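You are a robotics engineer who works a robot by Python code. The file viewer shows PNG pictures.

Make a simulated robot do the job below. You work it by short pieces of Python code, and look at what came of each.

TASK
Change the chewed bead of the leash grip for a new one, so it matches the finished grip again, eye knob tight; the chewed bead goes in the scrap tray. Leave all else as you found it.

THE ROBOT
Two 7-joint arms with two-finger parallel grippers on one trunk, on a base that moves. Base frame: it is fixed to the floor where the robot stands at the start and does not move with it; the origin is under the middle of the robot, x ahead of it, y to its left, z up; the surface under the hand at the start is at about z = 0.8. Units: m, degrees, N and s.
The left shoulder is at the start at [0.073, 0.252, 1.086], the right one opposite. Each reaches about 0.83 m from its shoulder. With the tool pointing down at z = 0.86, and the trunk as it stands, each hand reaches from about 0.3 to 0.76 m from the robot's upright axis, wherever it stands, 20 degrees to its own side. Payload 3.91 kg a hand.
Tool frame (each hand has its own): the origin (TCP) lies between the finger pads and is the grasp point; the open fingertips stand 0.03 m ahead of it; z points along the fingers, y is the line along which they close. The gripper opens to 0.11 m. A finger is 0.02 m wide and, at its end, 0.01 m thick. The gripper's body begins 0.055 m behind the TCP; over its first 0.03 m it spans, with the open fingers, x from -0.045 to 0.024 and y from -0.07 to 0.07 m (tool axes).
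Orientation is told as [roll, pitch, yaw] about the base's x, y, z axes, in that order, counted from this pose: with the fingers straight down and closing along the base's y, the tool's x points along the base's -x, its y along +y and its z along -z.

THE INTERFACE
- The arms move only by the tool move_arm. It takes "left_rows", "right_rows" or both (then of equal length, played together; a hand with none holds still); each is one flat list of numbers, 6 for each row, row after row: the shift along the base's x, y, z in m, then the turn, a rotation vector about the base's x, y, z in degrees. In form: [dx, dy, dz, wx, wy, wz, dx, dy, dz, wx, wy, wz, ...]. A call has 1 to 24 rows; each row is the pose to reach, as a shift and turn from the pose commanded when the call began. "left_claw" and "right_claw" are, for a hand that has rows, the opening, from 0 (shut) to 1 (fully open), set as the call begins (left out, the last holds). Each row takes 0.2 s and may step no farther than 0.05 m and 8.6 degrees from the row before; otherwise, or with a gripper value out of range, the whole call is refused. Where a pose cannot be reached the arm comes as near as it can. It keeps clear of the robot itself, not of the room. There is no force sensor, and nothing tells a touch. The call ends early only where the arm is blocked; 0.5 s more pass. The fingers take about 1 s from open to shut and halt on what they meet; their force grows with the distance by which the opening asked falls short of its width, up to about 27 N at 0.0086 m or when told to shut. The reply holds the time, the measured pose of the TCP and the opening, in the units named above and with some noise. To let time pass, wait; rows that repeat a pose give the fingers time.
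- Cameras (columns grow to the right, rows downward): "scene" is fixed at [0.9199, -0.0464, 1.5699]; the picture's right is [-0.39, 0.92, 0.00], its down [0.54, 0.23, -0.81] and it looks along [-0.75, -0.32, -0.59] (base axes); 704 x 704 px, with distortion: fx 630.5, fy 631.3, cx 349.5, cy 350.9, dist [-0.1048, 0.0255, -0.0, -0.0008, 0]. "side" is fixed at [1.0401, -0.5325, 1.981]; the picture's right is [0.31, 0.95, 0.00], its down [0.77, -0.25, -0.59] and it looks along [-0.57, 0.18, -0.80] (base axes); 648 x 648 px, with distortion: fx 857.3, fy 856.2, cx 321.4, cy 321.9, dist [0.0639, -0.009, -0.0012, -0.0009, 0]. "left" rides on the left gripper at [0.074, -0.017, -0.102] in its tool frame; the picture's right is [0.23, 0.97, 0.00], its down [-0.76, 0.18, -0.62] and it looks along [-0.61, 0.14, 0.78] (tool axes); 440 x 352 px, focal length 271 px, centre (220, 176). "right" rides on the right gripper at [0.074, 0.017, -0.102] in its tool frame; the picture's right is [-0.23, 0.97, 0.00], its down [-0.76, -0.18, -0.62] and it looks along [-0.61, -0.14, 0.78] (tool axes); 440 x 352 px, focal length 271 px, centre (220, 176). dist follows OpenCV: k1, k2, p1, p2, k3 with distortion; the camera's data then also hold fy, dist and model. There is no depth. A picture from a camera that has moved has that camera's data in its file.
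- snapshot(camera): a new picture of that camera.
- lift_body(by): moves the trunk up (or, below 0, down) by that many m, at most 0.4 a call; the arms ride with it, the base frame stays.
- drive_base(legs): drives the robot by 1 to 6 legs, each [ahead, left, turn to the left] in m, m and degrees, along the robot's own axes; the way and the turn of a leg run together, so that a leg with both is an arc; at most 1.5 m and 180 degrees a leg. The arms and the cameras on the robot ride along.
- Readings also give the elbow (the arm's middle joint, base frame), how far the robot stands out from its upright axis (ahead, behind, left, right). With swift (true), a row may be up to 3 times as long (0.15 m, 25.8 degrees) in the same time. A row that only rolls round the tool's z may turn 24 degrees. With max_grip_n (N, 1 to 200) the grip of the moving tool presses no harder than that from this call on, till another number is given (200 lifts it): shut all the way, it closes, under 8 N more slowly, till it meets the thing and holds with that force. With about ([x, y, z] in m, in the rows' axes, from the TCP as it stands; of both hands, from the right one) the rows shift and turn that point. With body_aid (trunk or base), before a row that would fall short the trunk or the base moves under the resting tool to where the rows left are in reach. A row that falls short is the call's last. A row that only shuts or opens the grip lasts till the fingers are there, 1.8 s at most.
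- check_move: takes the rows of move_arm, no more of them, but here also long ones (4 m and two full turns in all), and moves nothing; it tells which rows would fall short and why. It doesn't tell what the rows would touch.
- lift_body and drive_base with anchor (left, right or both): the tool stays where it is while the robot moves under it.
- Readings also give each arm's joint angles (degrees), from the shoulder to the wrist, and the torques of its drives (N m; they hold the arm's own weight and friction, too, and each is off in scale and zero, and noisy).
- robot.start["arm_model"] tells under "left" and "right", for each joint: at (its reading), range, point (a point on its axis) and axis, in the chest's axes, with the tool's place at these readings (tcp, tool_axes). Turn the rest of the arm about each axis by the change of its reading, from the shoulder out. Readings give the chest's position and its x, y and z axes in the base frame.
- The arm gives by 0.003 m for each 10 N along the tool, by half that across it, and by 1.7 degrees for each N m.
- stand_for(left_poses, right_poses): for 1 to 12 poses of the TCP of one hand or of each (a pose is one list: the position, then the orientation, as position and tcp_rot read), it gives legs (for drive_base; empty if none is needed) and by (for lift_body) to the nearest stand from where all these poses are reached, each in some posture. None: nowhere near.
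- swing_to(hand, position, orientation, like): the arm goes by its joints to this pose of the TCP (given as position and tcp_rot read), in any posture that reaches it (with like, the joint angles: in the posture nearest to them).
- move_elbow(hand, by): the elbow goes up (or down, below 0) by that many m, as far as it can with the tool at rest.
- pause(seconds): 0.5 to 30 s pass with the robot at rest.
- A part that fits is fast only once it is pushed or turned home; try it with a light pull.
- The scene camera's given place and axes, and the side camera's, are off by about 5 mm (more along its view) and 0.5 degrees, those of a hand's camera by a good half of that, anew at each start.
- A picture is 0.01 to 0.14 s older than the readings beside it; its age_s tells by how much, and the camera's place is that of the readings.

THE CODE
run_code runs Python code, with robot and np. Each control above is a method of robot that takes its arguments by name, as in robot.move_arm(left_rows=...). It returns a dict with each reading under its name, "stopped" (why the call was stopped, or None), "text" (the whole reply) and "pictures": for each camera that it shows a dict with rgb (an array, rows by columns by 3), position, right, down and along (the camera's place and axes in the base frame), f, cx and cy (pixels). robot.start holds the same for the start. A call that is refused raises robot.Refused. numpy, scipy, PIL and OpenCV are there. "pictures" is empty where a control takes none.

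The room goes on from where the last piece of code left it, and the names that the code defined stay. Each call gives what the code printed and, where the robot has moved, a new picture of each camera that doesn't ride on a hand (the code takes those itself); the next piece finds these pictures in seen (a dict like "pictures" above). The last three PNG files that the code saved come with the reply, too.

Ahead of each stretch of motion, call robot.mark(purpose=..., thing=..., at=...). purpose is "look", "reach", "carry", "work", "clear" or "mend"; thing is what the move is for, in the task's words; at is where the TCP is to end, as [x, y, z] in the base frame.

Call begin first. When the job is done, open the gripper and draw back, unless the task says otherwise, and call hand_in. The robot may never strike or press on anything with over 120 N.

Request:
begin()

```text
The code runs in /workdir/runs/start0.
t: 0.0
left_position: [0.3656, -0.0014, 1.1555]
left_tcp_rot: [0.0, 0.0, 0.1]
left_gripper_width: 0.1103
left_joint angles: [139.1, 8.0, -62.8, 97.9, -65.6, 115.2, -80.2]
left_joint torques: [15.36, -0.22, 5.45, -3.06, -0.12, -0.09, -0.02]
left_elbow: [0.3865, 0.2732, 1.2046]
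right_position: [0.3084, -0.3915, 1.1376]
right_tcp_rot: [-0.1, -0.1, 0.0]
right_gripper_width: 0.1097
right_joint angles: [42.3, 110.4, 24.8, 121.7, -51.9, 107.7, -139.7]
right_joint torques: [4.85, 12.78, 6.3, -3.56, -0.15, -0.13, 0.11]
right_elbow: [0.0765, -0.5603, 1.2183]
trunk travel left (down, up): [-0.35, 0.164]
robot x, y, heading: [-0.0, -0.0007, 0.1]
stands out: [0.454, 0.306, 0.336, 0.638]
chest position: [0.0556, 0.0003, 1.0966]
chest axes: [[0.8595, 0.0, -0.5112], [0.0, 1.0, 0.0], [0.5112, 0.0, 0.8595]]
at 0 s; pictures: scene, side
```

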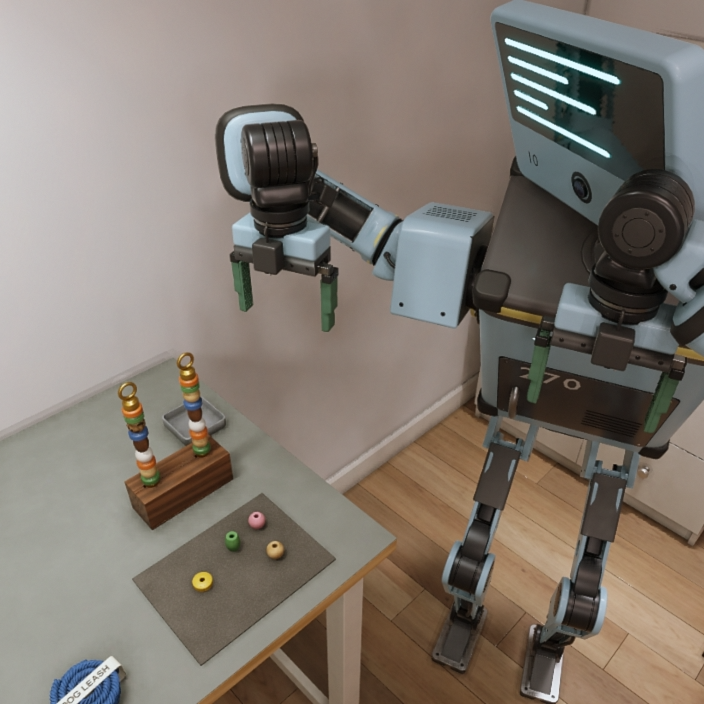

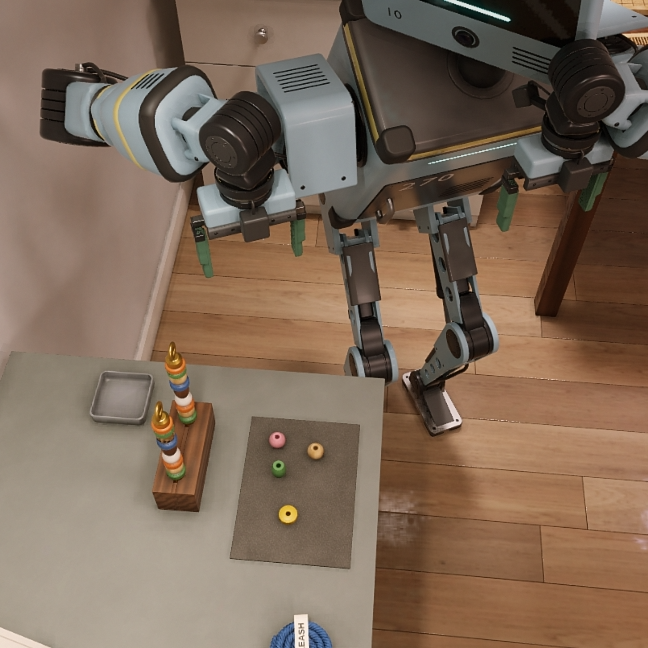

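```python
import numpy as np, cv2
from PIL import Image
print(robot.start.keys())
for k,v in robot.start.items():
    if k not in('pictures','text'): print(k,v)
P=robot.start['pictures']
for c,p in P.items():
    print(c,{k:(v if k!='rgb' else v.shape) for k,v in p.items()})
def crop(p,box,s,name):
    im=Image.fromarray(np.asarray(p['rgb']).astype(np.uint8)).crop(box)
    im=im.resize((im.width*s,im.height*s),Image.BICUBIC); im.save(name)
crop(P['scene'],(100,335,250,535),6,'a.png')
crop(P['side'],(80,330,230,530),6,'b.png')
crop(P['scene'],(170,490,320,610),6,'c.png')
```

```text
dict_keys(['stopped', 'text', 't', 'left_position', 'left_tcp_rot', 'left_gripper_width', 'left_joint angles', 'left_joint torques', 'left_elbow', 'right_position', 'right_tcp_rot', 'right_gripper_width', 'right_joint angles', 'right_joint torques', 'right_elbow', 'trunk travel left (down, up)', 'robot x, y, heading', 'stands out', 'chest position', 'chest axes', 'pictures', 'arm_model'])
stopped None
t 0.0
left_position [0.3656, -0.0014, 1.1555]
left_tcp_rot [0.0, 0.0, 0.1]
left_gripper_width 0.1103
left_joint angles [139.1, 8.0, -62.8, 97.9, -65.6, 115.2, -80.2]
left_joint torques [15.36, -0.22, 5.45, -3.06, -0.12, -0.09, -0.02]
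left_elbow [0.3865, 0.2732, 1.2046]
right_position [0.3084, -0.3915, 1.1376]
right_tcp_rot [-0.1, -0.1, 0.0]
right_gripper_width 0.1097
right_joint angles [42.3, 110.4, 24.8, 121.7, -51.9, 107.7, -139.7]
right_joint torques [4.85, 12.78, 6.3, -3.56, -0.15, -0.13, 0.11]
right_elbow [0.0765, -0.5603, 1.2183]
trunk travel left (down, up) [-0.35, 0.164]
robot x, y, heading [-0.0, -0.0007, 0.1]
stands out [0.454, 0.306, 0.336, 0.638]
chest position [0.0556, 0.0003, 1.0966]
chest axes [[0.8595, 0.0, -0.5112], [0.0, 1.0, 0.0], [0.5112, 0.0, 0.8595]]
arm_model {'left': {'at': [139.07, 8.03, -62.81, 97.9, -65.62, 115.16, -80.17], 'range': [[-66.0, 170.0], [-23.0, 147.0], [-147.0, 147.0], [2.0, 144.0], [-164.0, 164.0], [-115.0, 115.0], [-172.0, 172.0]], 'point': [[0.02, 0.182, 0.0], [0.02, 0.252, 0.0], [0.0848, 0.2659, 0.0747], [0.228, 0.2721, 0.2608], [0.2117, 0.1849, 0.3128], [0.1385, -0.0013, 0.3727], [0.1666, -0.0014, 0.3254]], 'axis': [[0.0, -1.0, 0.0], [-0.7555, 0.0, 0.6551], [-0.6487, -0.1397, -0.7481], [0.7139, -0.4524, -0.5345], [0.3505, 0.8916, -0.2866], [0.8469, -0.171, 0.5036], [-0.511, 0.0003, 0.8596]], 'slides': [False, False, False, False, False, False, False], 'tcp': [0.2356, -0.0014, 0.2094], 'tool_axes': [[-0.8596, 0.0003, -0.511], [0.0004, 1.0, -0.0001], [0.511, -0.0003, -0.8596]]}, 'right': {'at': [42.28, 110.38, 24.82, 121.68, -51.88, 107.65, -139.65], 'range': [[-66.0, 170.0], [-23.0, 147.0], [-147.0, 147.0], [2.0, 144.0], [-164.0, 164.0], [-115.0, 115.0], [-172.0, 172.0]], 'point': [[0.02, -0.182, 0.0], [0.02, -0.252, 0.0], [-0.0034, -0.3456, 0.0257], [-0.0458, -0.5596, 0.1128], [0.0008, -0.5206, 0.1957], [0.0988, -0.3917, 0.3278], [0.1269, -0.3917, 0.2805]], 'axis': [[0.0, -1.0, 0.0], [-0.7399, 0.0, -0.6727], [-0.2343, -0.9374, 0.2577], [-0.883, 0.3161, 0.347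], [0.4692, 0.6167, 0.6321], [-0.5563, 0.7623, -0.3308], [0.5112, 0.0001, -0.8594]], 'slides': [False, False, False, False, False, False, False], 'tcp': [0.1959, -0.3917, 0.1645], 'tool_axes': [[-0.8594, 0.0003, -0.5112], [0.0002, 1.0, 0.0002], [0.5112, 0.0001, -0.8594]]}}
scene {'position': array([ 0.9199, -0.0464,  1.5699]), 'right': array([-0.3911,  0.9203,  0.    ]), 'down': array([ 0.5386,  0.2289, -0.8109]), 'along': array([-0.7463, -0.3172, -0.5852]), 'f': 630.5, 'cx': 349.5, 'cy': 350.9, 'fy': 631.3, 'dist': array([-0.1048,  0.0255, -0.    , -0.0008,  0.    ]), 'model': 'radial', 'age_s': 0.022, 'rgb': (704, 704, 3)}
right {'position': array([ 0.2354, -0.3736,  1.2399]), 'right': array([ 0.2259,  0.9742, -0.0014]), 'down': array([ 0.7625, -0.1759,  0.6226]), 'along': array([ 0.6063, -0.1417, -0.7825]), 'f': 271.2, 'cx': 220.0, 'cy': 176.0, 'age_s': 0.026, 'rgb': (352, 440, 3)}
left {'position': array([ 0.2927, -0.0174,  1.2569]), 'right': array([-2.263e-01,  9.740e-01,  1.000e-04]), 'down': array([0.7614, 0.1768, 0.6238]), 'along': array([ 0.6075,  0.1412, -0.7817]), 'f': 271.2, 'cx': 220.0, 'cy': 176.0, 'age_s': 0.027, 'rgb': (352, 440, 3)}
side {'position': array([ 1.0401, -0.5325,  1.981 ]), 'right': array([0.3053, 0.9523, 0.    ]), 'down': array([ 0.7661, -0.2456, -0.5939]), 'along': array([-0.5656,  0.1813, -0.8045]), 'f': 857.3, 'cx': 321.4, 'cy': 321.9, 'fy': 856.2, 'dist': array([ 0.0639, -0.009 , -0.0012, -0.0009,  0.    ]), 'model': 'radial', 'age_s': 0.042, 'rgb': (648, 648, 3)}
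at 0 s; pictures: a.png, b.png, c.png
```

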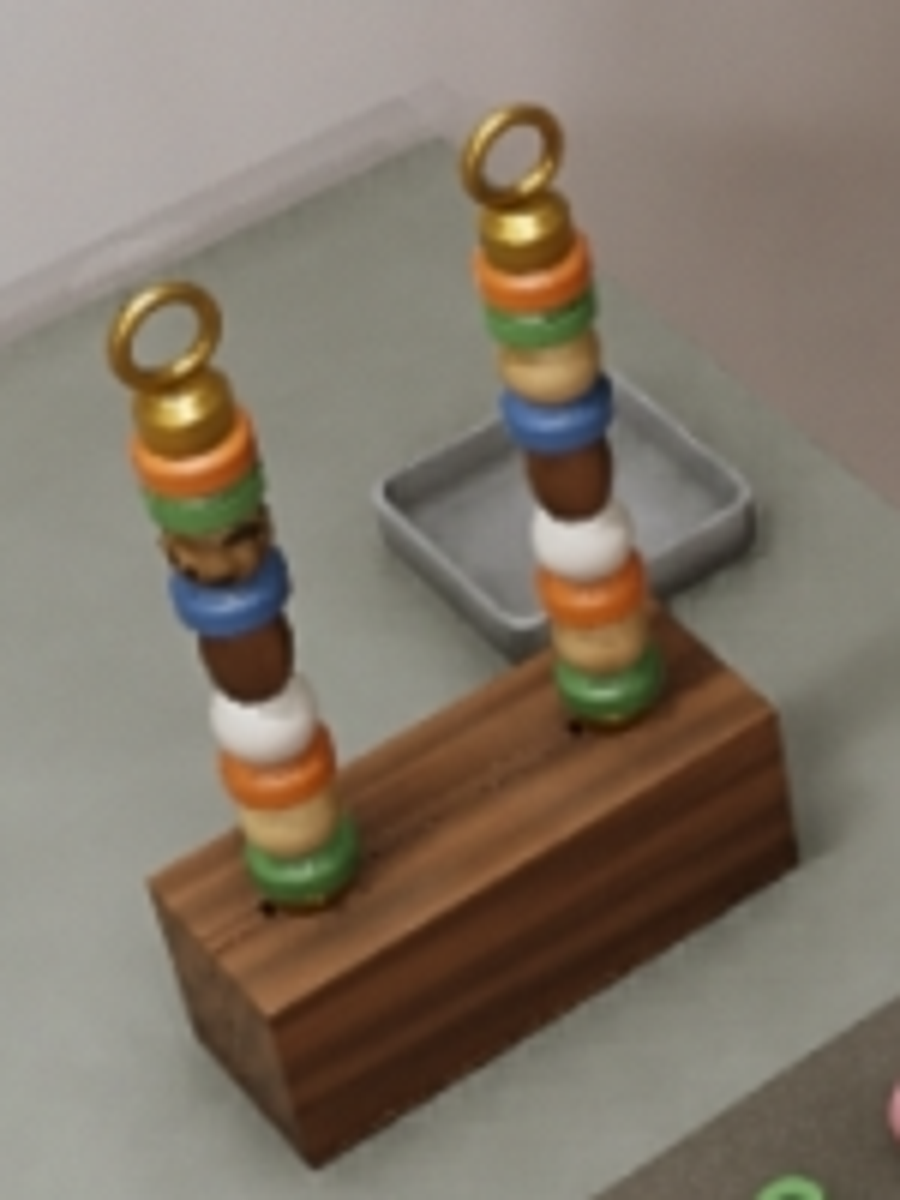

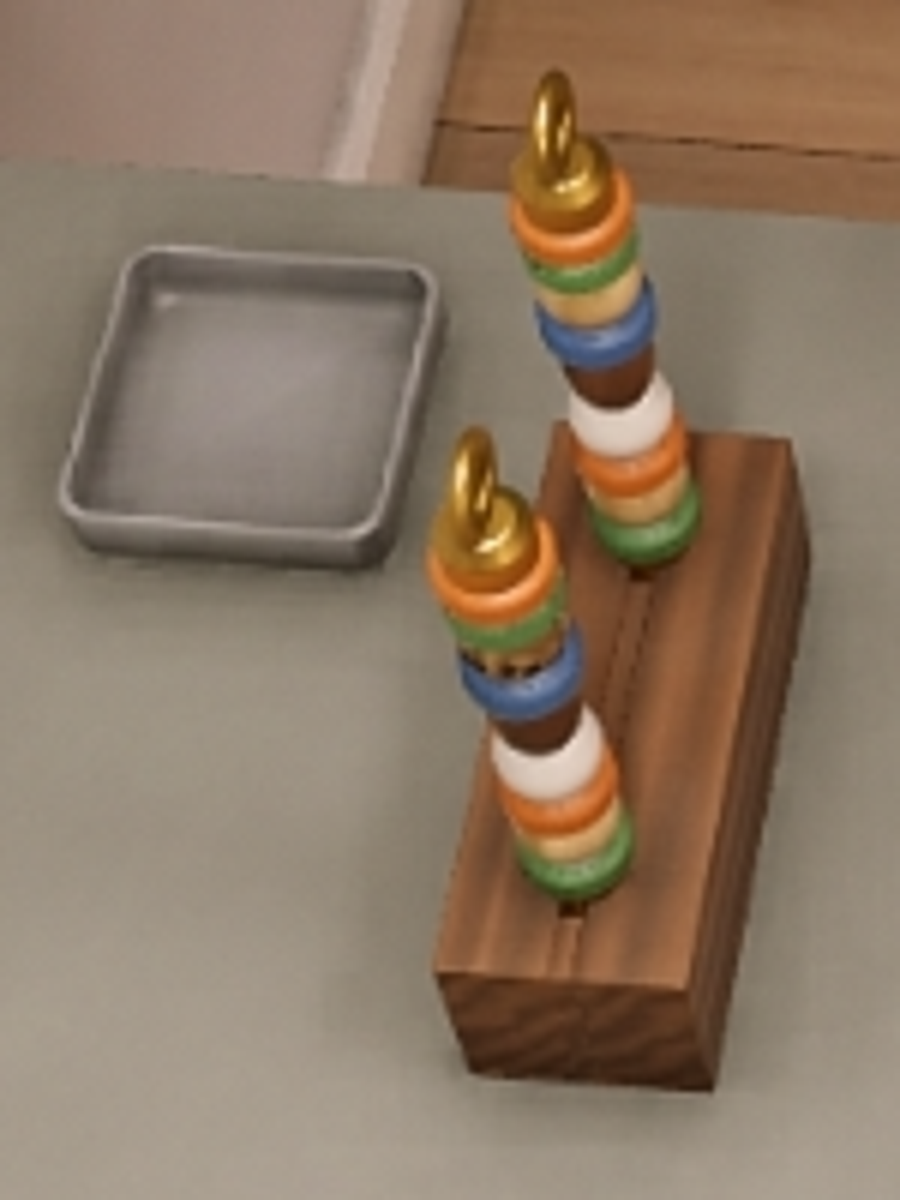

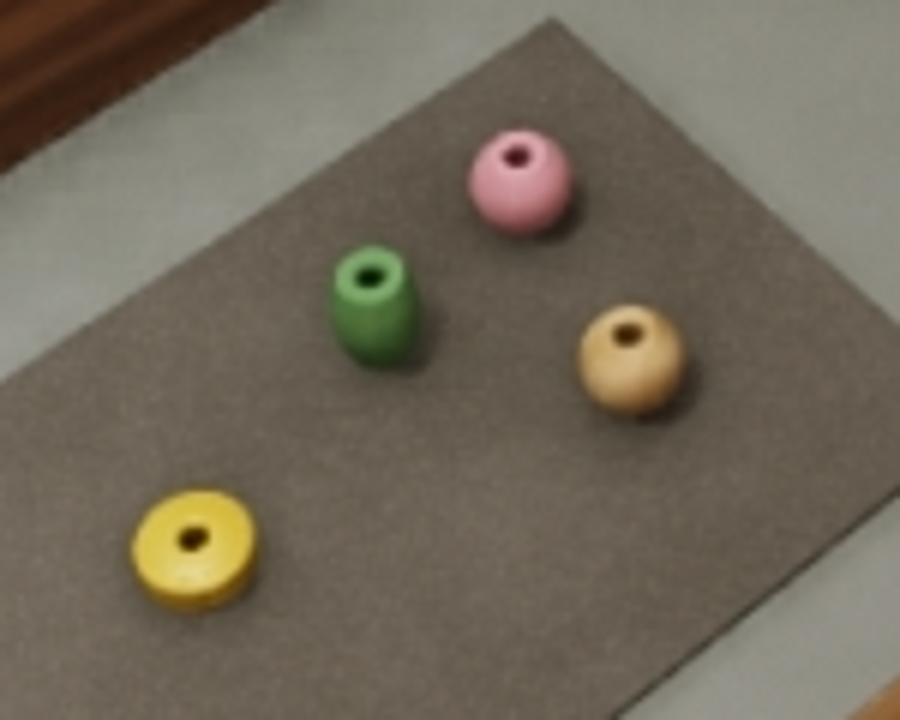

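```python
def ray(p,u,v):
    fy=p.get('fy',p['f'])
    K=np.array([[p['f'],0,p['cx']],[0,fy,p['cy']],[0,0,1.]])
    d=np.array(p.get('dist',np.zeros(5)),float)
    x,y=cv2.undistortPoints(np.array([[[u,v]]],float),K,d)[0,0]
    r=x*np.array(p['right'])+y*np.array(p['down'])+np.array(p['along'])
    return np.array(p['position'],float),r/np.linalg.norm(r)
def proj(p,X):
    X=np.atleast_2d(np.array(X,float))-p['position']
    c=np.stack([X@p['right'],X@p['down'],X@p['along']],1)
    fy=p.get('fy',p['f'])
    K=np.array([[p['f'],0,p['cx']],[0,fy,p['cy']],[0,0,1.]])
    d=np.array(p.get('dist',np.zeros(5)),float)
    return cv2.projectPoints(c,np.zeros(3),np.zeros(3),K,d)[0][:,0]
def tri(*rs):
    A=np.zeros((3,3));b=np.zeros(3)
    for o,d in rs:
        M=np.eye(3)-np.outer(d,d);A+=M;b+=M@o
    X=np.linalg.solve(A,b)
    return X,[float(np.linalg.norm(np.cross(X-o,d))) for o,d in rs]
def onz(p,u,v,z):
    o,d=ray(p,u,v);return o+d*(z-o[2])/d[2]
np.set_printoptions(precision=4,suppress=True)
sa=lambda x,y:(100+(x+.5)/6-.5,335+(y+.5)/6-.5)
sb=lambda x,y:(80+(x+.5)/6-.5,330+(y+.5)/6-.5)
sc=lambda x,y:(170+(x+.5)/6-.5,490+(y+.5)/6-.5)
pts={'ringA':(sa(165,337),sb(472,482)),'ringB':(sa(513,157),sb(553,125)),
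'orangeA':(sa(192,450),sb(492,565)),'blueA':(sa(229,592),sb(521,668)),'whiteA':(sa(263,718),sb(548,755)),'greenlowA':(sa(302,858),sb(577,850)),
'whiteB':(sa(582,535),sb(620,412)),'greenlowB':(sa(609,678),sb(645,520)),
'blk1':(sa(150,880),sb(437,970)),'blk2':(sa(273,1016),sb(688,988)),'blk3':(sa(778,712),sb(790,438)),'blk2b':(sa(316,1168),sb(714,1091)),
'wood':(sc(632,360),(315.5,451)),'pink':(sc(520,182),(277,439.5)),'yellow':(sc(195,545),(288,514)),
'mat1':(sc(552,18),(252,417)),'mat2':((335,558),(360,424)),'mat3':((201,665),(350,568)),'mat4':((133,579),(230,557)),'tab':((396,540),(385,379))}
for k,(a,b) in pts.items():
    print(k,*tri(ray(P['scene'],*a),ray(P['side'],*b)))
crop(P['right'],(0,0,440,352),3,'a.png')
crop(P['left'],(0,0,440,352),3,'b.png')
crop(P['side'],(240,410,360,540),7,'c.png')
```

```text
ringA [ 0.4556 -0.5588  1.0528] [4.474686649609295e-05, 4.474686649615202e-05]
ringB [ 0.3734 -0.5242  1.0552] [0.00023657739507415186, 0.00023657739507415869]
orangeA [ 0.4561 -0.5596  1.0202] [0.0003664913760688585, 0.00036649137606901185]
blueA [ 0.4569 -0.5598  0.9772] [0.0008456127420711275, 0.0008456127420710031]
whiteA [ 0.4573 -0.5596  0.9372] [0.0008694910395246064, 0.0008694910395244779]
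greenlowA [ 0.4573 -0.5595  0.8896] [0.0007445579675845922, 0.0007445579675846255]
whiteB [ 0.3746 -0.525   0.9387] [0.0008730102602268197, 0.0008730102602266727]
greenlowB [ 0.3749 -0.5254  0.8894] [0.0011192847332154505, 0.0011192847332153631]
blk1 [ 0.4723 -0.5967  0.8802] [0.0007541393613514053, 0.0007541393613514727]
blk2 [ 0.4941 -0.5427  0.879 ] [0.0006782671588246828, 0.0006782671588244545]
blk3 [ 0.3576 -0.4863  0.8784] [5.94698618236183e-05, 5.946986182400692e-05]
blk2b [ 0.4945 -0.5432  0.8229] [0.0005883816854667647, 0.0005883816854667679]
wood [ 0.4594 -0.3556  0.8339] [0.0002840974066465166, 0.00028409740664644316]
pink [ 0.4241 -0.4053  0.8347] [0.0001286970812363549, 0.00012869708123639832]
yellow [ 0.542  -0.4229  0.8315] [0.00020804726497549637, 0.00020804726497551288]
mat1 [ 0.3672 -0.4298  0.8232] [0.0006906885126415528, 0.0006906885126416722]
mat2 [ 0.4324 -0.2753  0.8252] [0.00045259493139769954, 0.0004525949313977609]
mat3 [ 0.6399 -0.3627  0.8213] [0.0001905176620625139, 0.0001905176620625059]
mat4 [ 0.5741 -0.5167  0.8212] [7.992812363249885e-05, 7.992812363253132e-05]
tab [ 0.3639 -0.2085  0.8181] [0.001309466244280939, 0.0013094662442810585]
at 0 s; pictures: a.png, b.png, c.png
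```

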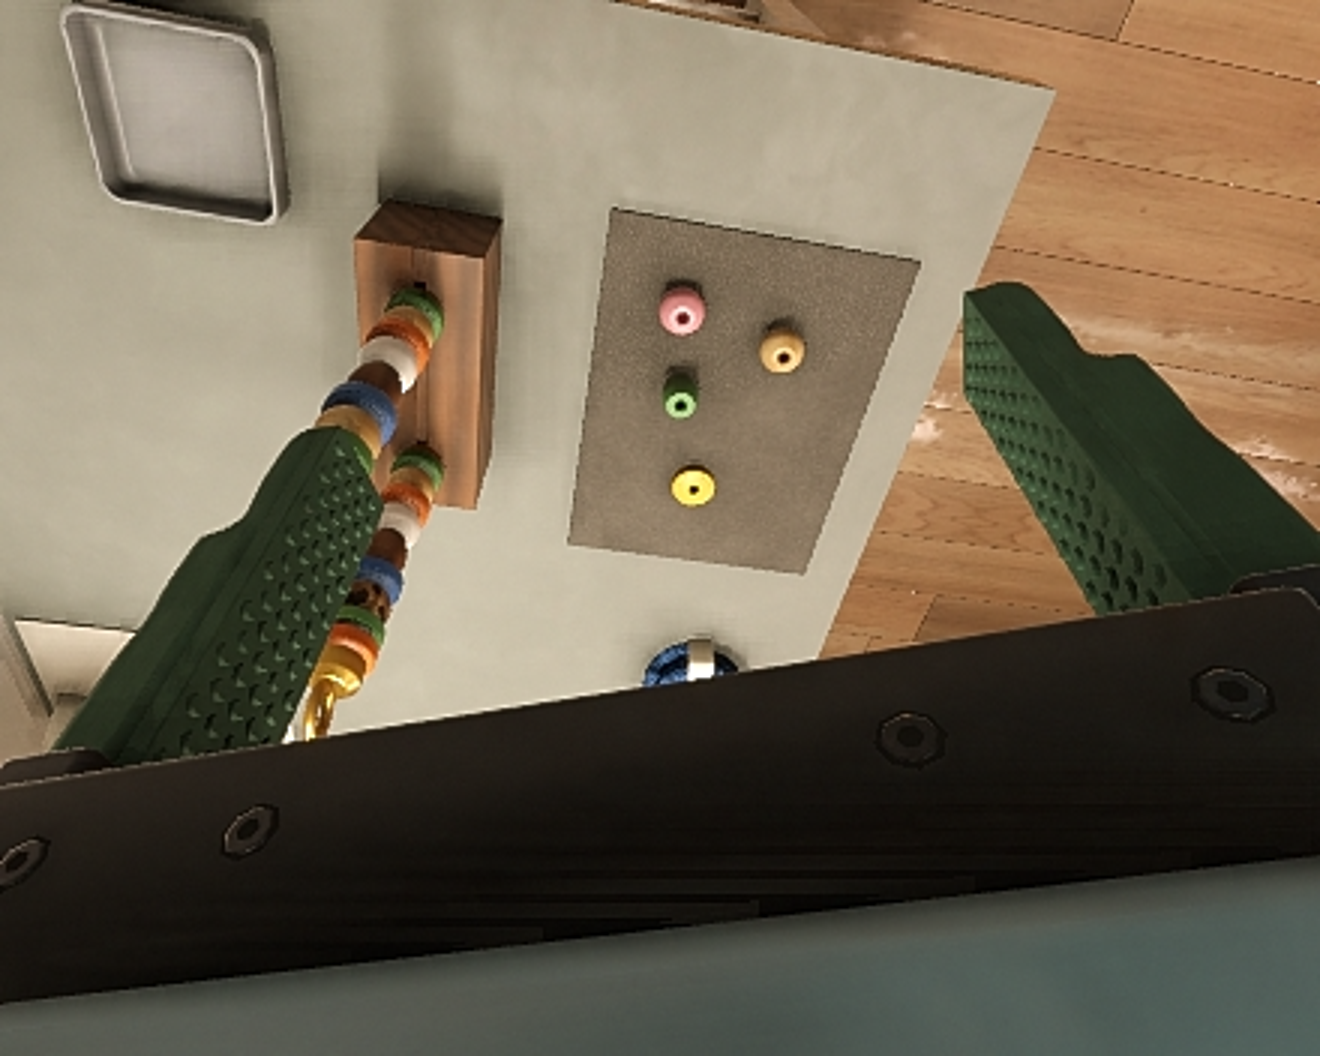

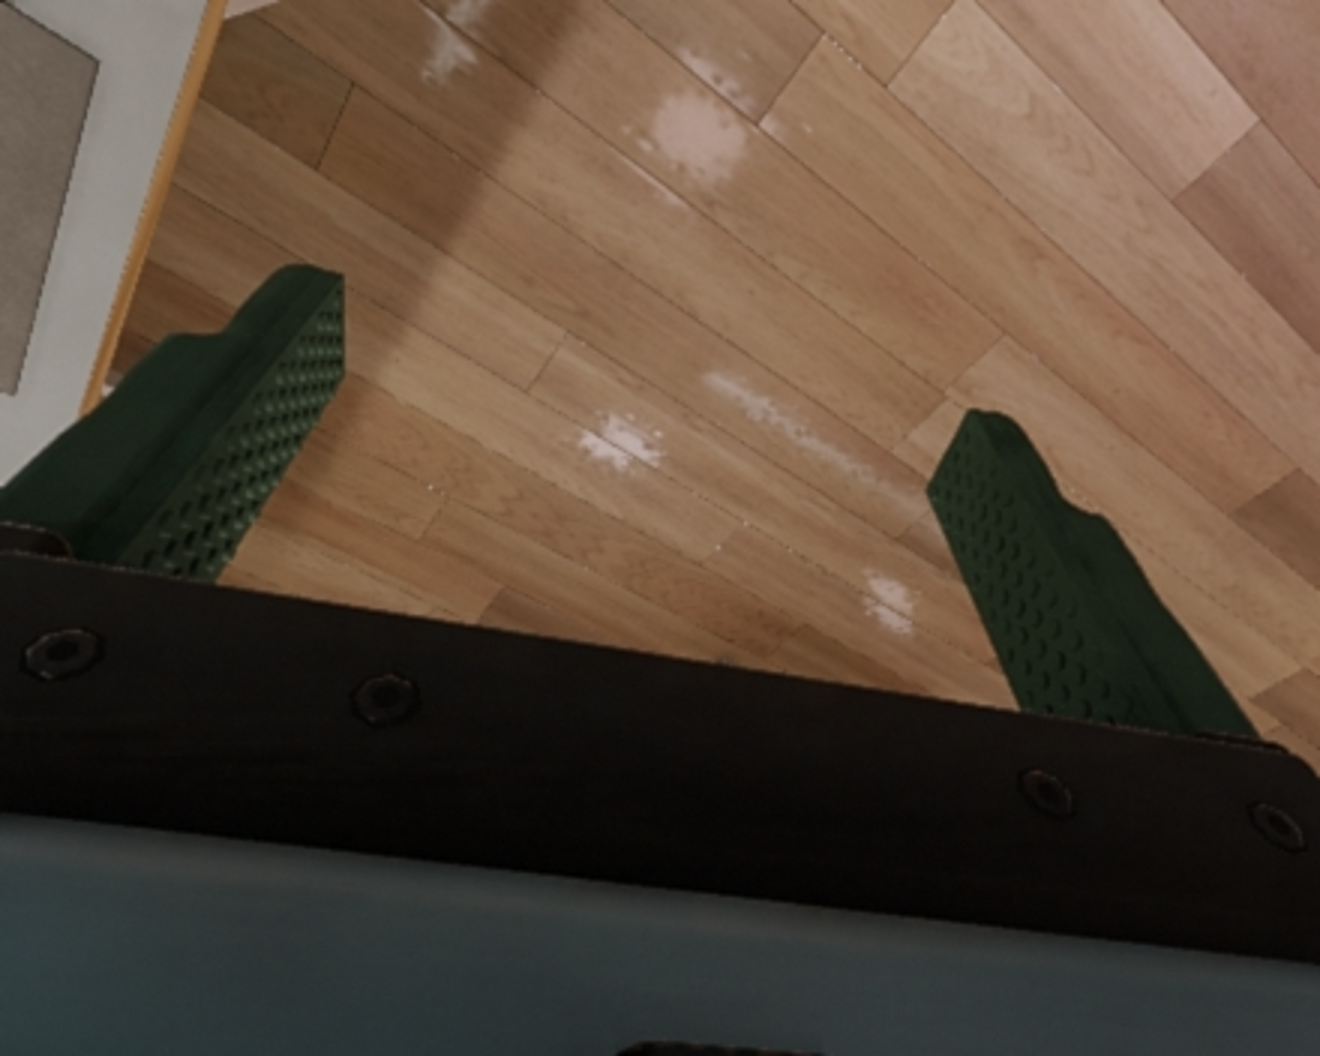

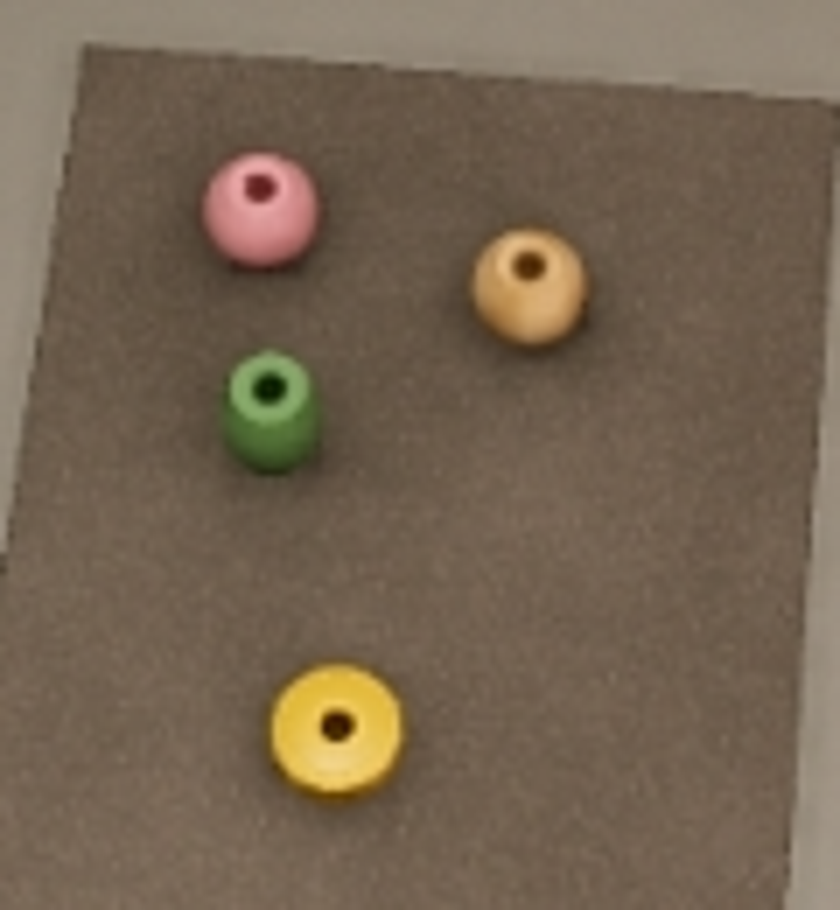

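```python
from scipy.spatial.transform import Rotation as Rot
from PIL import ImageDraw
R0=np.diag([-1.,1,-1])
def Rtool(rpy): return Rot.from_euler('xyz',rpy,degrees=True).as_matrix()@R0
def T(r,h='right'): return np.array(r[h+'_position']),Rtool(r[h+'_tcp_rot'])
def view(p,box,s,name,curves=(),pts=(),gain=1.0):
    a=np.clip(np.asarray(p['rgb']).astype(float)*gain,0,255).astype(np.uint8)
    im=Image.fromarray(a).crop(box)
    im=im.resize((im.width*s,im.height*s),Image.BICUBIC)
    d=ImageDraw.Draw(im)
    f=lambda X:[((u-box[0]+.5)*s-.5,(v-box[1]+.5)*s-.5) for u,v in proj(p,X)]
    for c in curves: d.line(f(c),fill=(255,0,255),width=1)
    for X in pts:
        for u,v in f(X): d.line([(u-5,v),(u+5,v)],fill=(0,255,255));d.line([(u,v-5),(u,v+5)],fill=(0,255,255))
    if name: im.save(name)
    return im
def fingers(r,h='right'):
    p,R=T(r,h);w=r[h+'_gripper_width']/2
    out=[]
    for s in(-1,1):
        c=np.array([[-.01,s*w,-.03],[-.01,s*w,.03],[.01,s*w,.03],[.01,s*w,-.03]])
        out.append(p+c@R.T)
        c=np.array([[-.01,s*w,.03],[-.01,s*(w+.01),.03],[.01,s*(w+.01),.03],[.01,s*w,.03]])
        out.append(p+c@R.T)
    return out
S=robot.start
view(P['right'],(0,0,440,352),3,'a.png',fingers(S),gain=1.5)
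view(P['scene'],(215,230,355,345),8,'b.png',fingers(S))
view(P['side'],(180,180,320,290),8,'c.png',fingers(S))
u_=np.array([.922,-.387,0]);v_=np.array([.387,.922,0])
for n,X in dict(corner=onz(P['scene'],172,351,.82),corner2=onz(P['side'],12,351,.82),skirt=onz(P['scene'],345,492,0),skirt2=onz(P['scene'],470,402,0),skirt3=onz(P['side'],150,355,0)).items(): print(n,X,X@u_,X@v_)
for a,b in [((163,417),(91,415)),((186,441),(144,420)),((226,417),(154,375))]:
    print(tri(ray(P['scene'],*a),ray(P['side'],*b)))
```

```text
corner [ 0.106  -0.7872  0.82  ] 0.40239821341850196 -0.6847722782400789
corner2 [ 0.1265 -0.7685  0.82  ] 0.414074282246552 -0.6596163856826252
skirt [-0.3536 -0.6035  0.    ] -0.09243227374303113 -0.6932935411760658
skirt2 [-0.9549 -0.3401  0.    ] -0.7487925235546321 -0.6830970077514376
skirt3 [-0.3889 -0.5756  0.    ] -0.13586048274288837 -0.6811981387506244
(array([ 0.2987, -0.6633,  0.8408]), [0.0007607066437051358, 0.0007607066437049992])
(array([ 0.3352, -0.5885,  0.8449]), [0.0002794957879311351, 0.0002794957879311783])
(array([ 0.2597, -0.5583,  0.846 ]), [0.0009521009881338304, 0.0009521009881337619])
at 0 s; pictures: a.png, b.png, c.png
```

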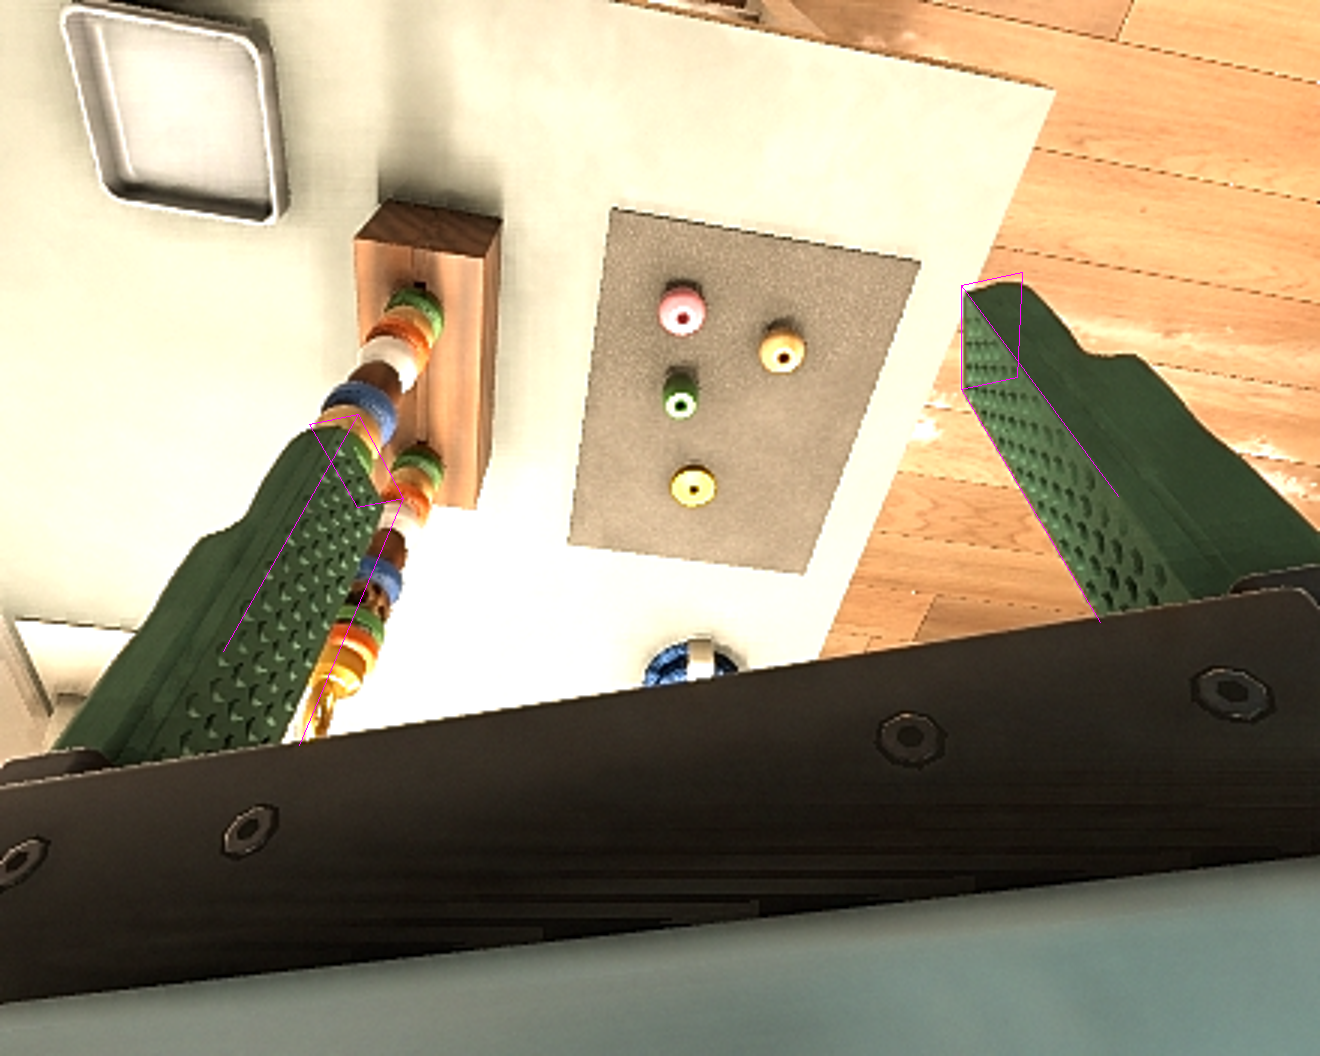

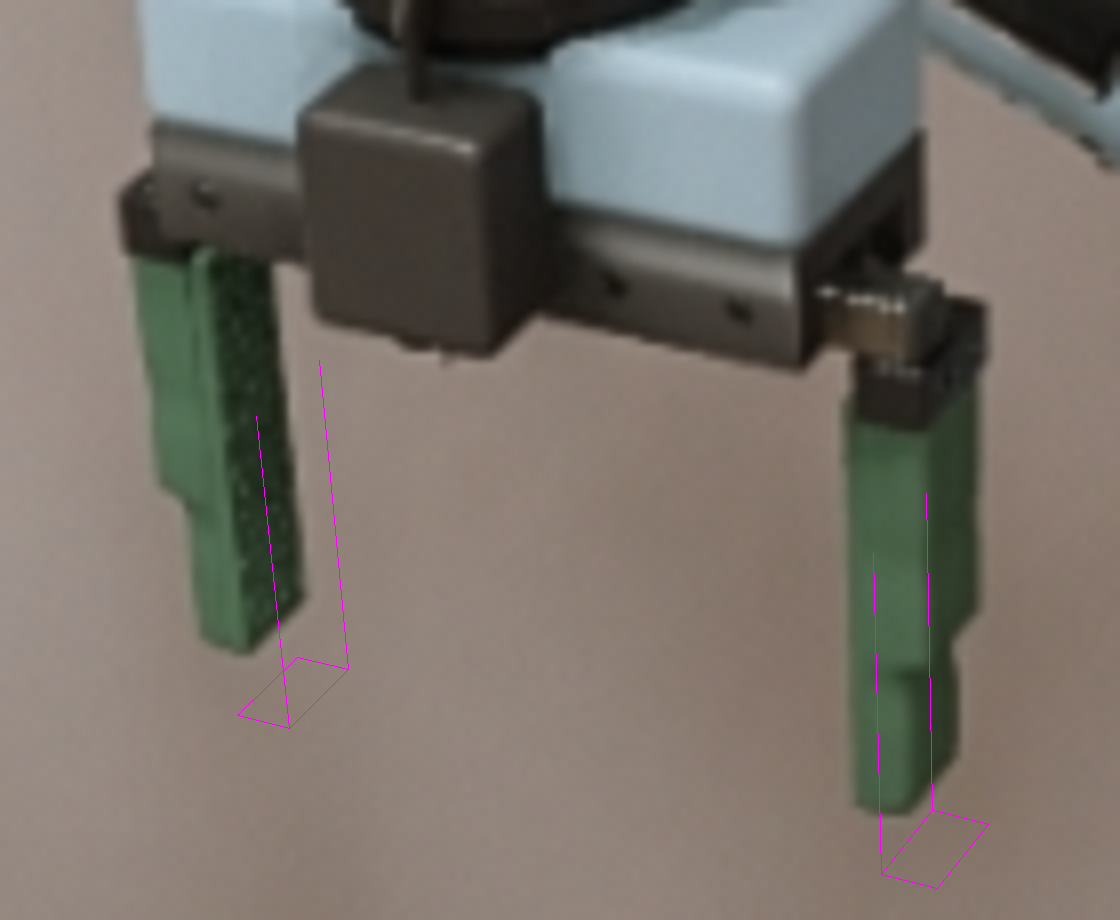

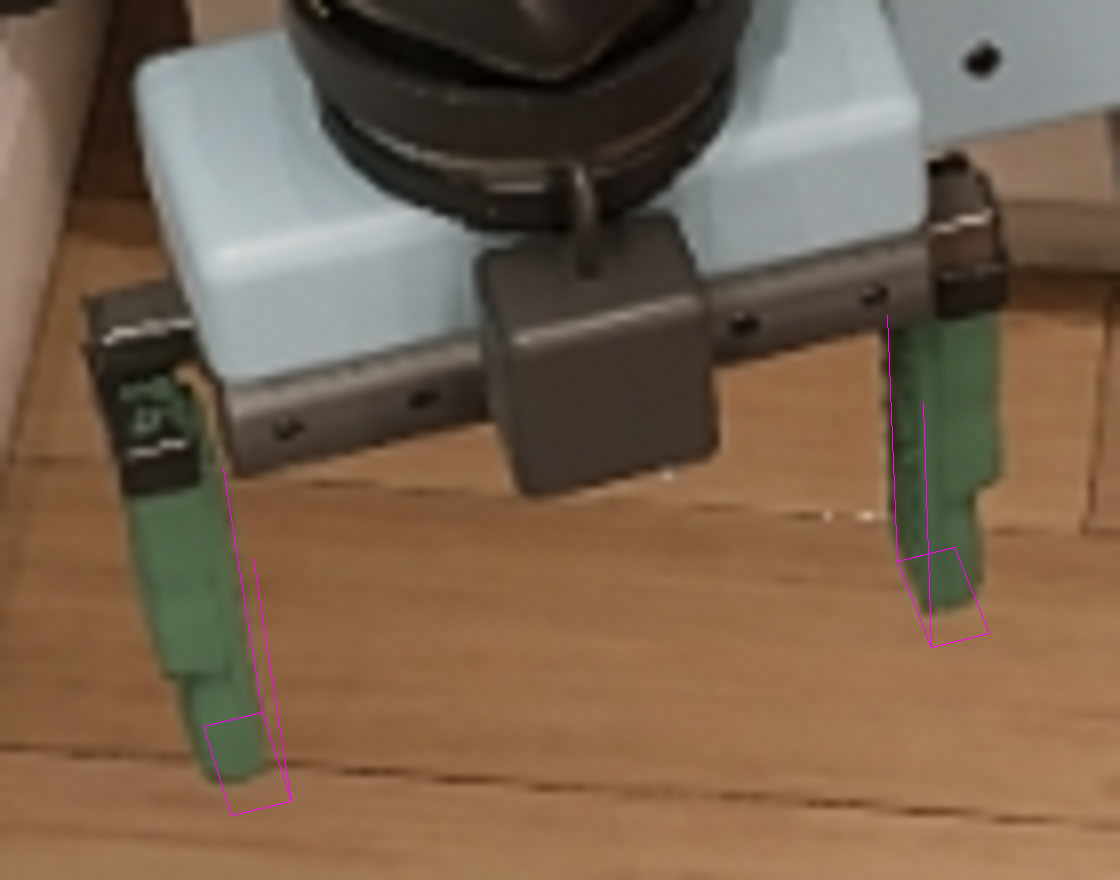

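```python
def tiles(items,name,h=10,s=14,cols=5,gain=1.0):
    # items: (label,pic,u,v); cross at (u,v)
    W=2*h*s;rows=(len(items)+cols-1)//cols
    out=Image.new('RGB',(cols*(W+4),rows*(W+4)))
    for i,(lab,p,u,v) in enumerate(items):
        a=np.clip(np.asarray(p['rgb']).astype(float)*gain,0,255).astype(np.uint8)
        M=np.array([[1/s,0,u-h],[0,1/s,v-h]])
        t=Image.fromarray(cv2.warpAffine(a,M,(W,W),flags=cv2.INTER_CUBIC|cv2.WARP_INVERSE_MAP))
        d=ImageDraw.Draw(t);c=h*s
        for k in(-1,1):
            d.line([(c+k*4,c),(c+k*s*2,c)],fill=(0,255,255));d.line([(c,c+k*4),(c,c+k*s*2)],fill=(0,255,255))
        d.text((3,3),f'{lab} {u:.1f},{v:.1f}',fill=(255,0,255))
        out.paste(t,((i%cols)*(W+4),(i//cols)*(W+4)))
    out.save(name)
def darkc(p,u,v,r=3.0):
    g=np.asarray(p['rgb']).astype(float).sum(2)
    for _ in range(5):
        ys,xs=np.mgrid[int(v)-8:int(v)+9,int(u)-8:int(u)+9]
        m=(xs-u)**2+(ys-v)**2<=r*r
        w=g[ys,xs];th=(w[m].min()+np.percentile(w[m],85))/2+20
        ww=np.clip(th-w,0,None)*m
        u,v=(ww*xs).sum()/ww.sum(),(ww*ys).sum()/ww.sum()
    return u,v
sr=lambda x,y:((x+.5)/3-.5,(y+.5)/3-.5)
sd=lambda x,y:(240+(x+.5)/7-.5,410+(y+.5)/7-.5)
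L={
'hpink':dict(scene=sc(517,156),side=sd(260,187),right=sr(682,318)),
'hwood':dict(scene=sc(628,333),side=sd(529,265),right=sr(783,357)),
'hgreen':dict(scene=sc(370,276),side=sd(269,388),right=sr(680,405)),
'hyellow':dict(scene=sc(193,539),side=sd(337,725),right=sr(693,490)),
'mat1':dict(scene=sc(552,16),side=sd(83,43),right=sr(611,208)),
'mat2':dict(scene=(335,558),side=(360,424),right=sr(921,262)),
'mat3':dict(scene=(201,665),side=(350,568),right=sr(804,575)),
'mat4':dict(scene=(133,579),side=(230,557),right=sr(568,543)),
'tab':dict(scene=(396,540),side=(384.5,379),right=sr(1056,90)),
'blk2':dict(scene=sa(273,1016),side=sb(688,988),right=sr(476,509)),
'blk3':dict(scene=sa(778,712),side=sb(790,438),right=sr(485,258)),
'blk4':dict(side=sb(556,424),right=sr(355,238)),
'blk3b':dict(scene=sa(799,865),right=sr(502,219)),
'blk1':dict(scene=sa(150,880),side=sb(437,970)),
'blk2b':dict(scene=sa(316,1168),side=sb(714,1091)),
}
for k in L:
    if k[0]=='h':
        for c in L[k]: L[k][c]=darkc(P[c],*L[k][c])
for c,n in zip(['scene','side','right'],'abc'):
    tiles([(k,P[c],*L[k][c]) for k in L if c in L[k]],n+'.png',h=9,s=14)
```

```text
at 0 s; pictures: a.png, b.png, c.png
```

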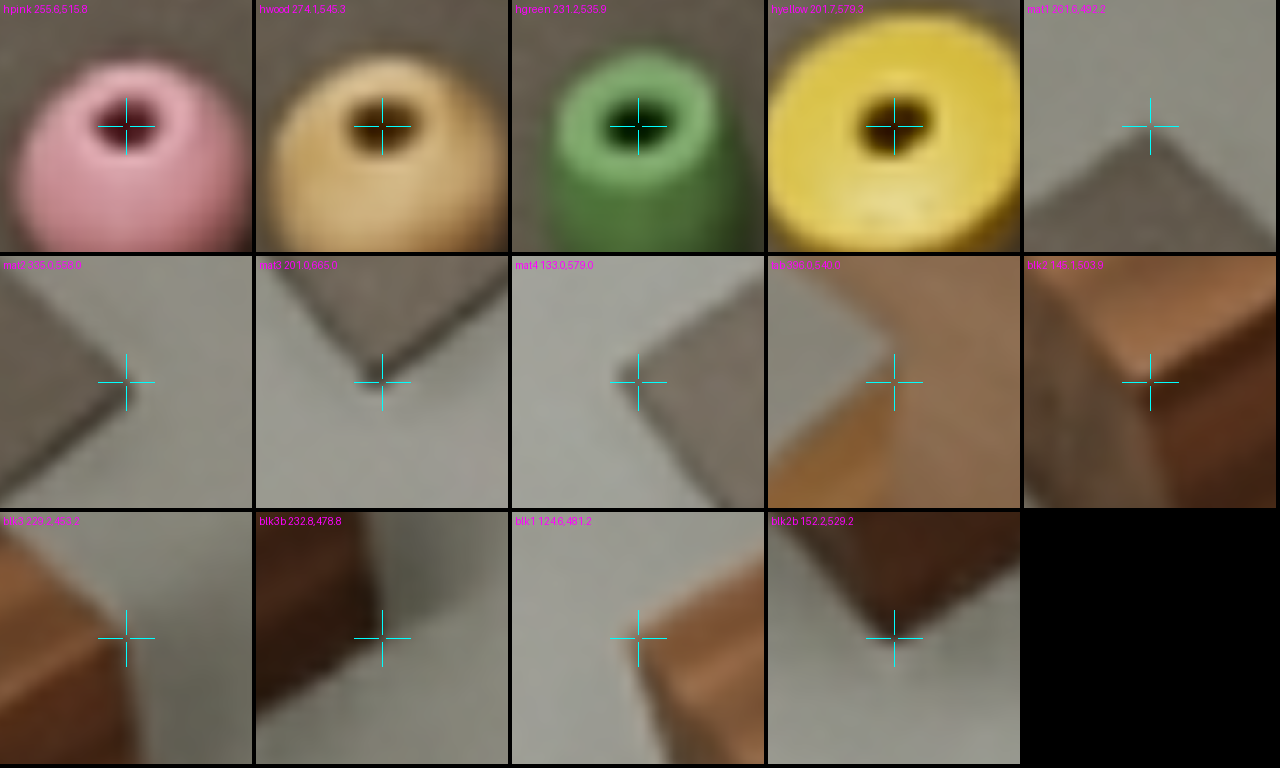

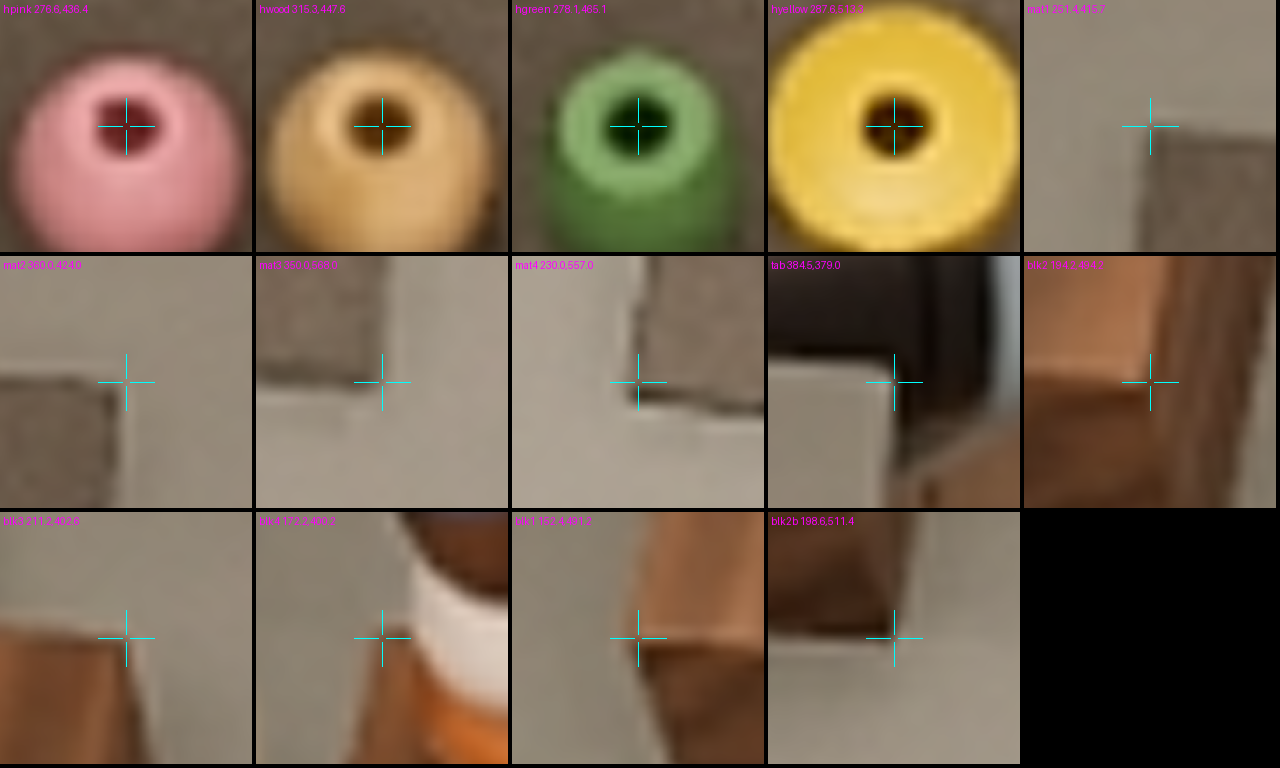

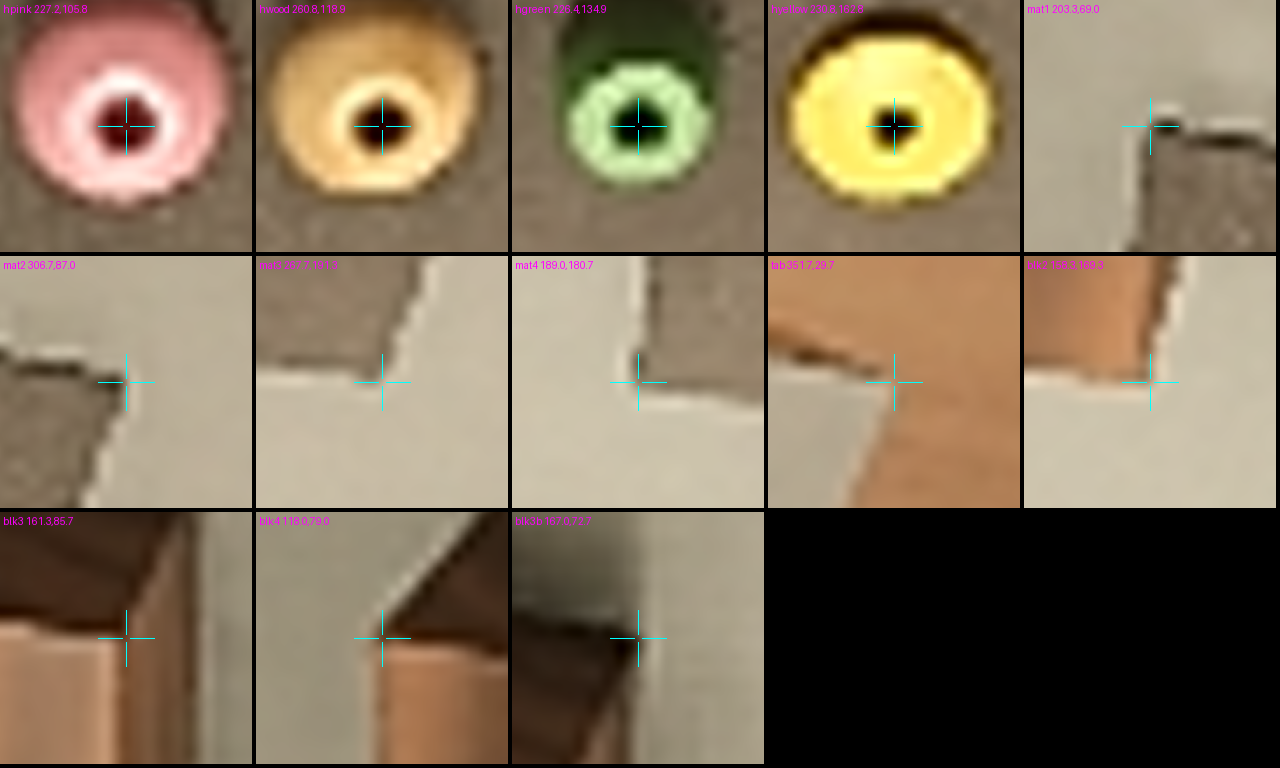

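```python
view(P['scene'],(515,320,695,445),7,'a.png',fingers(S,'left'),gain=1.3)
view(P['side'],(485,150,625,245),8,'b.png',fingers(S,'left'),gain=1.3)
a=view(P['right'],(80,125,150,195),9,None,gain=2.2);b=view(P['right'],(305,80,375,150),9,None,gain=2.2)
o=Image.new('RGB',(1260,630));o.paste(a,(0,0));o.paste(b,(630,0));o.save('c.png')
```

```text
at 0 s; pictures: a.png, b.png, c.png
```

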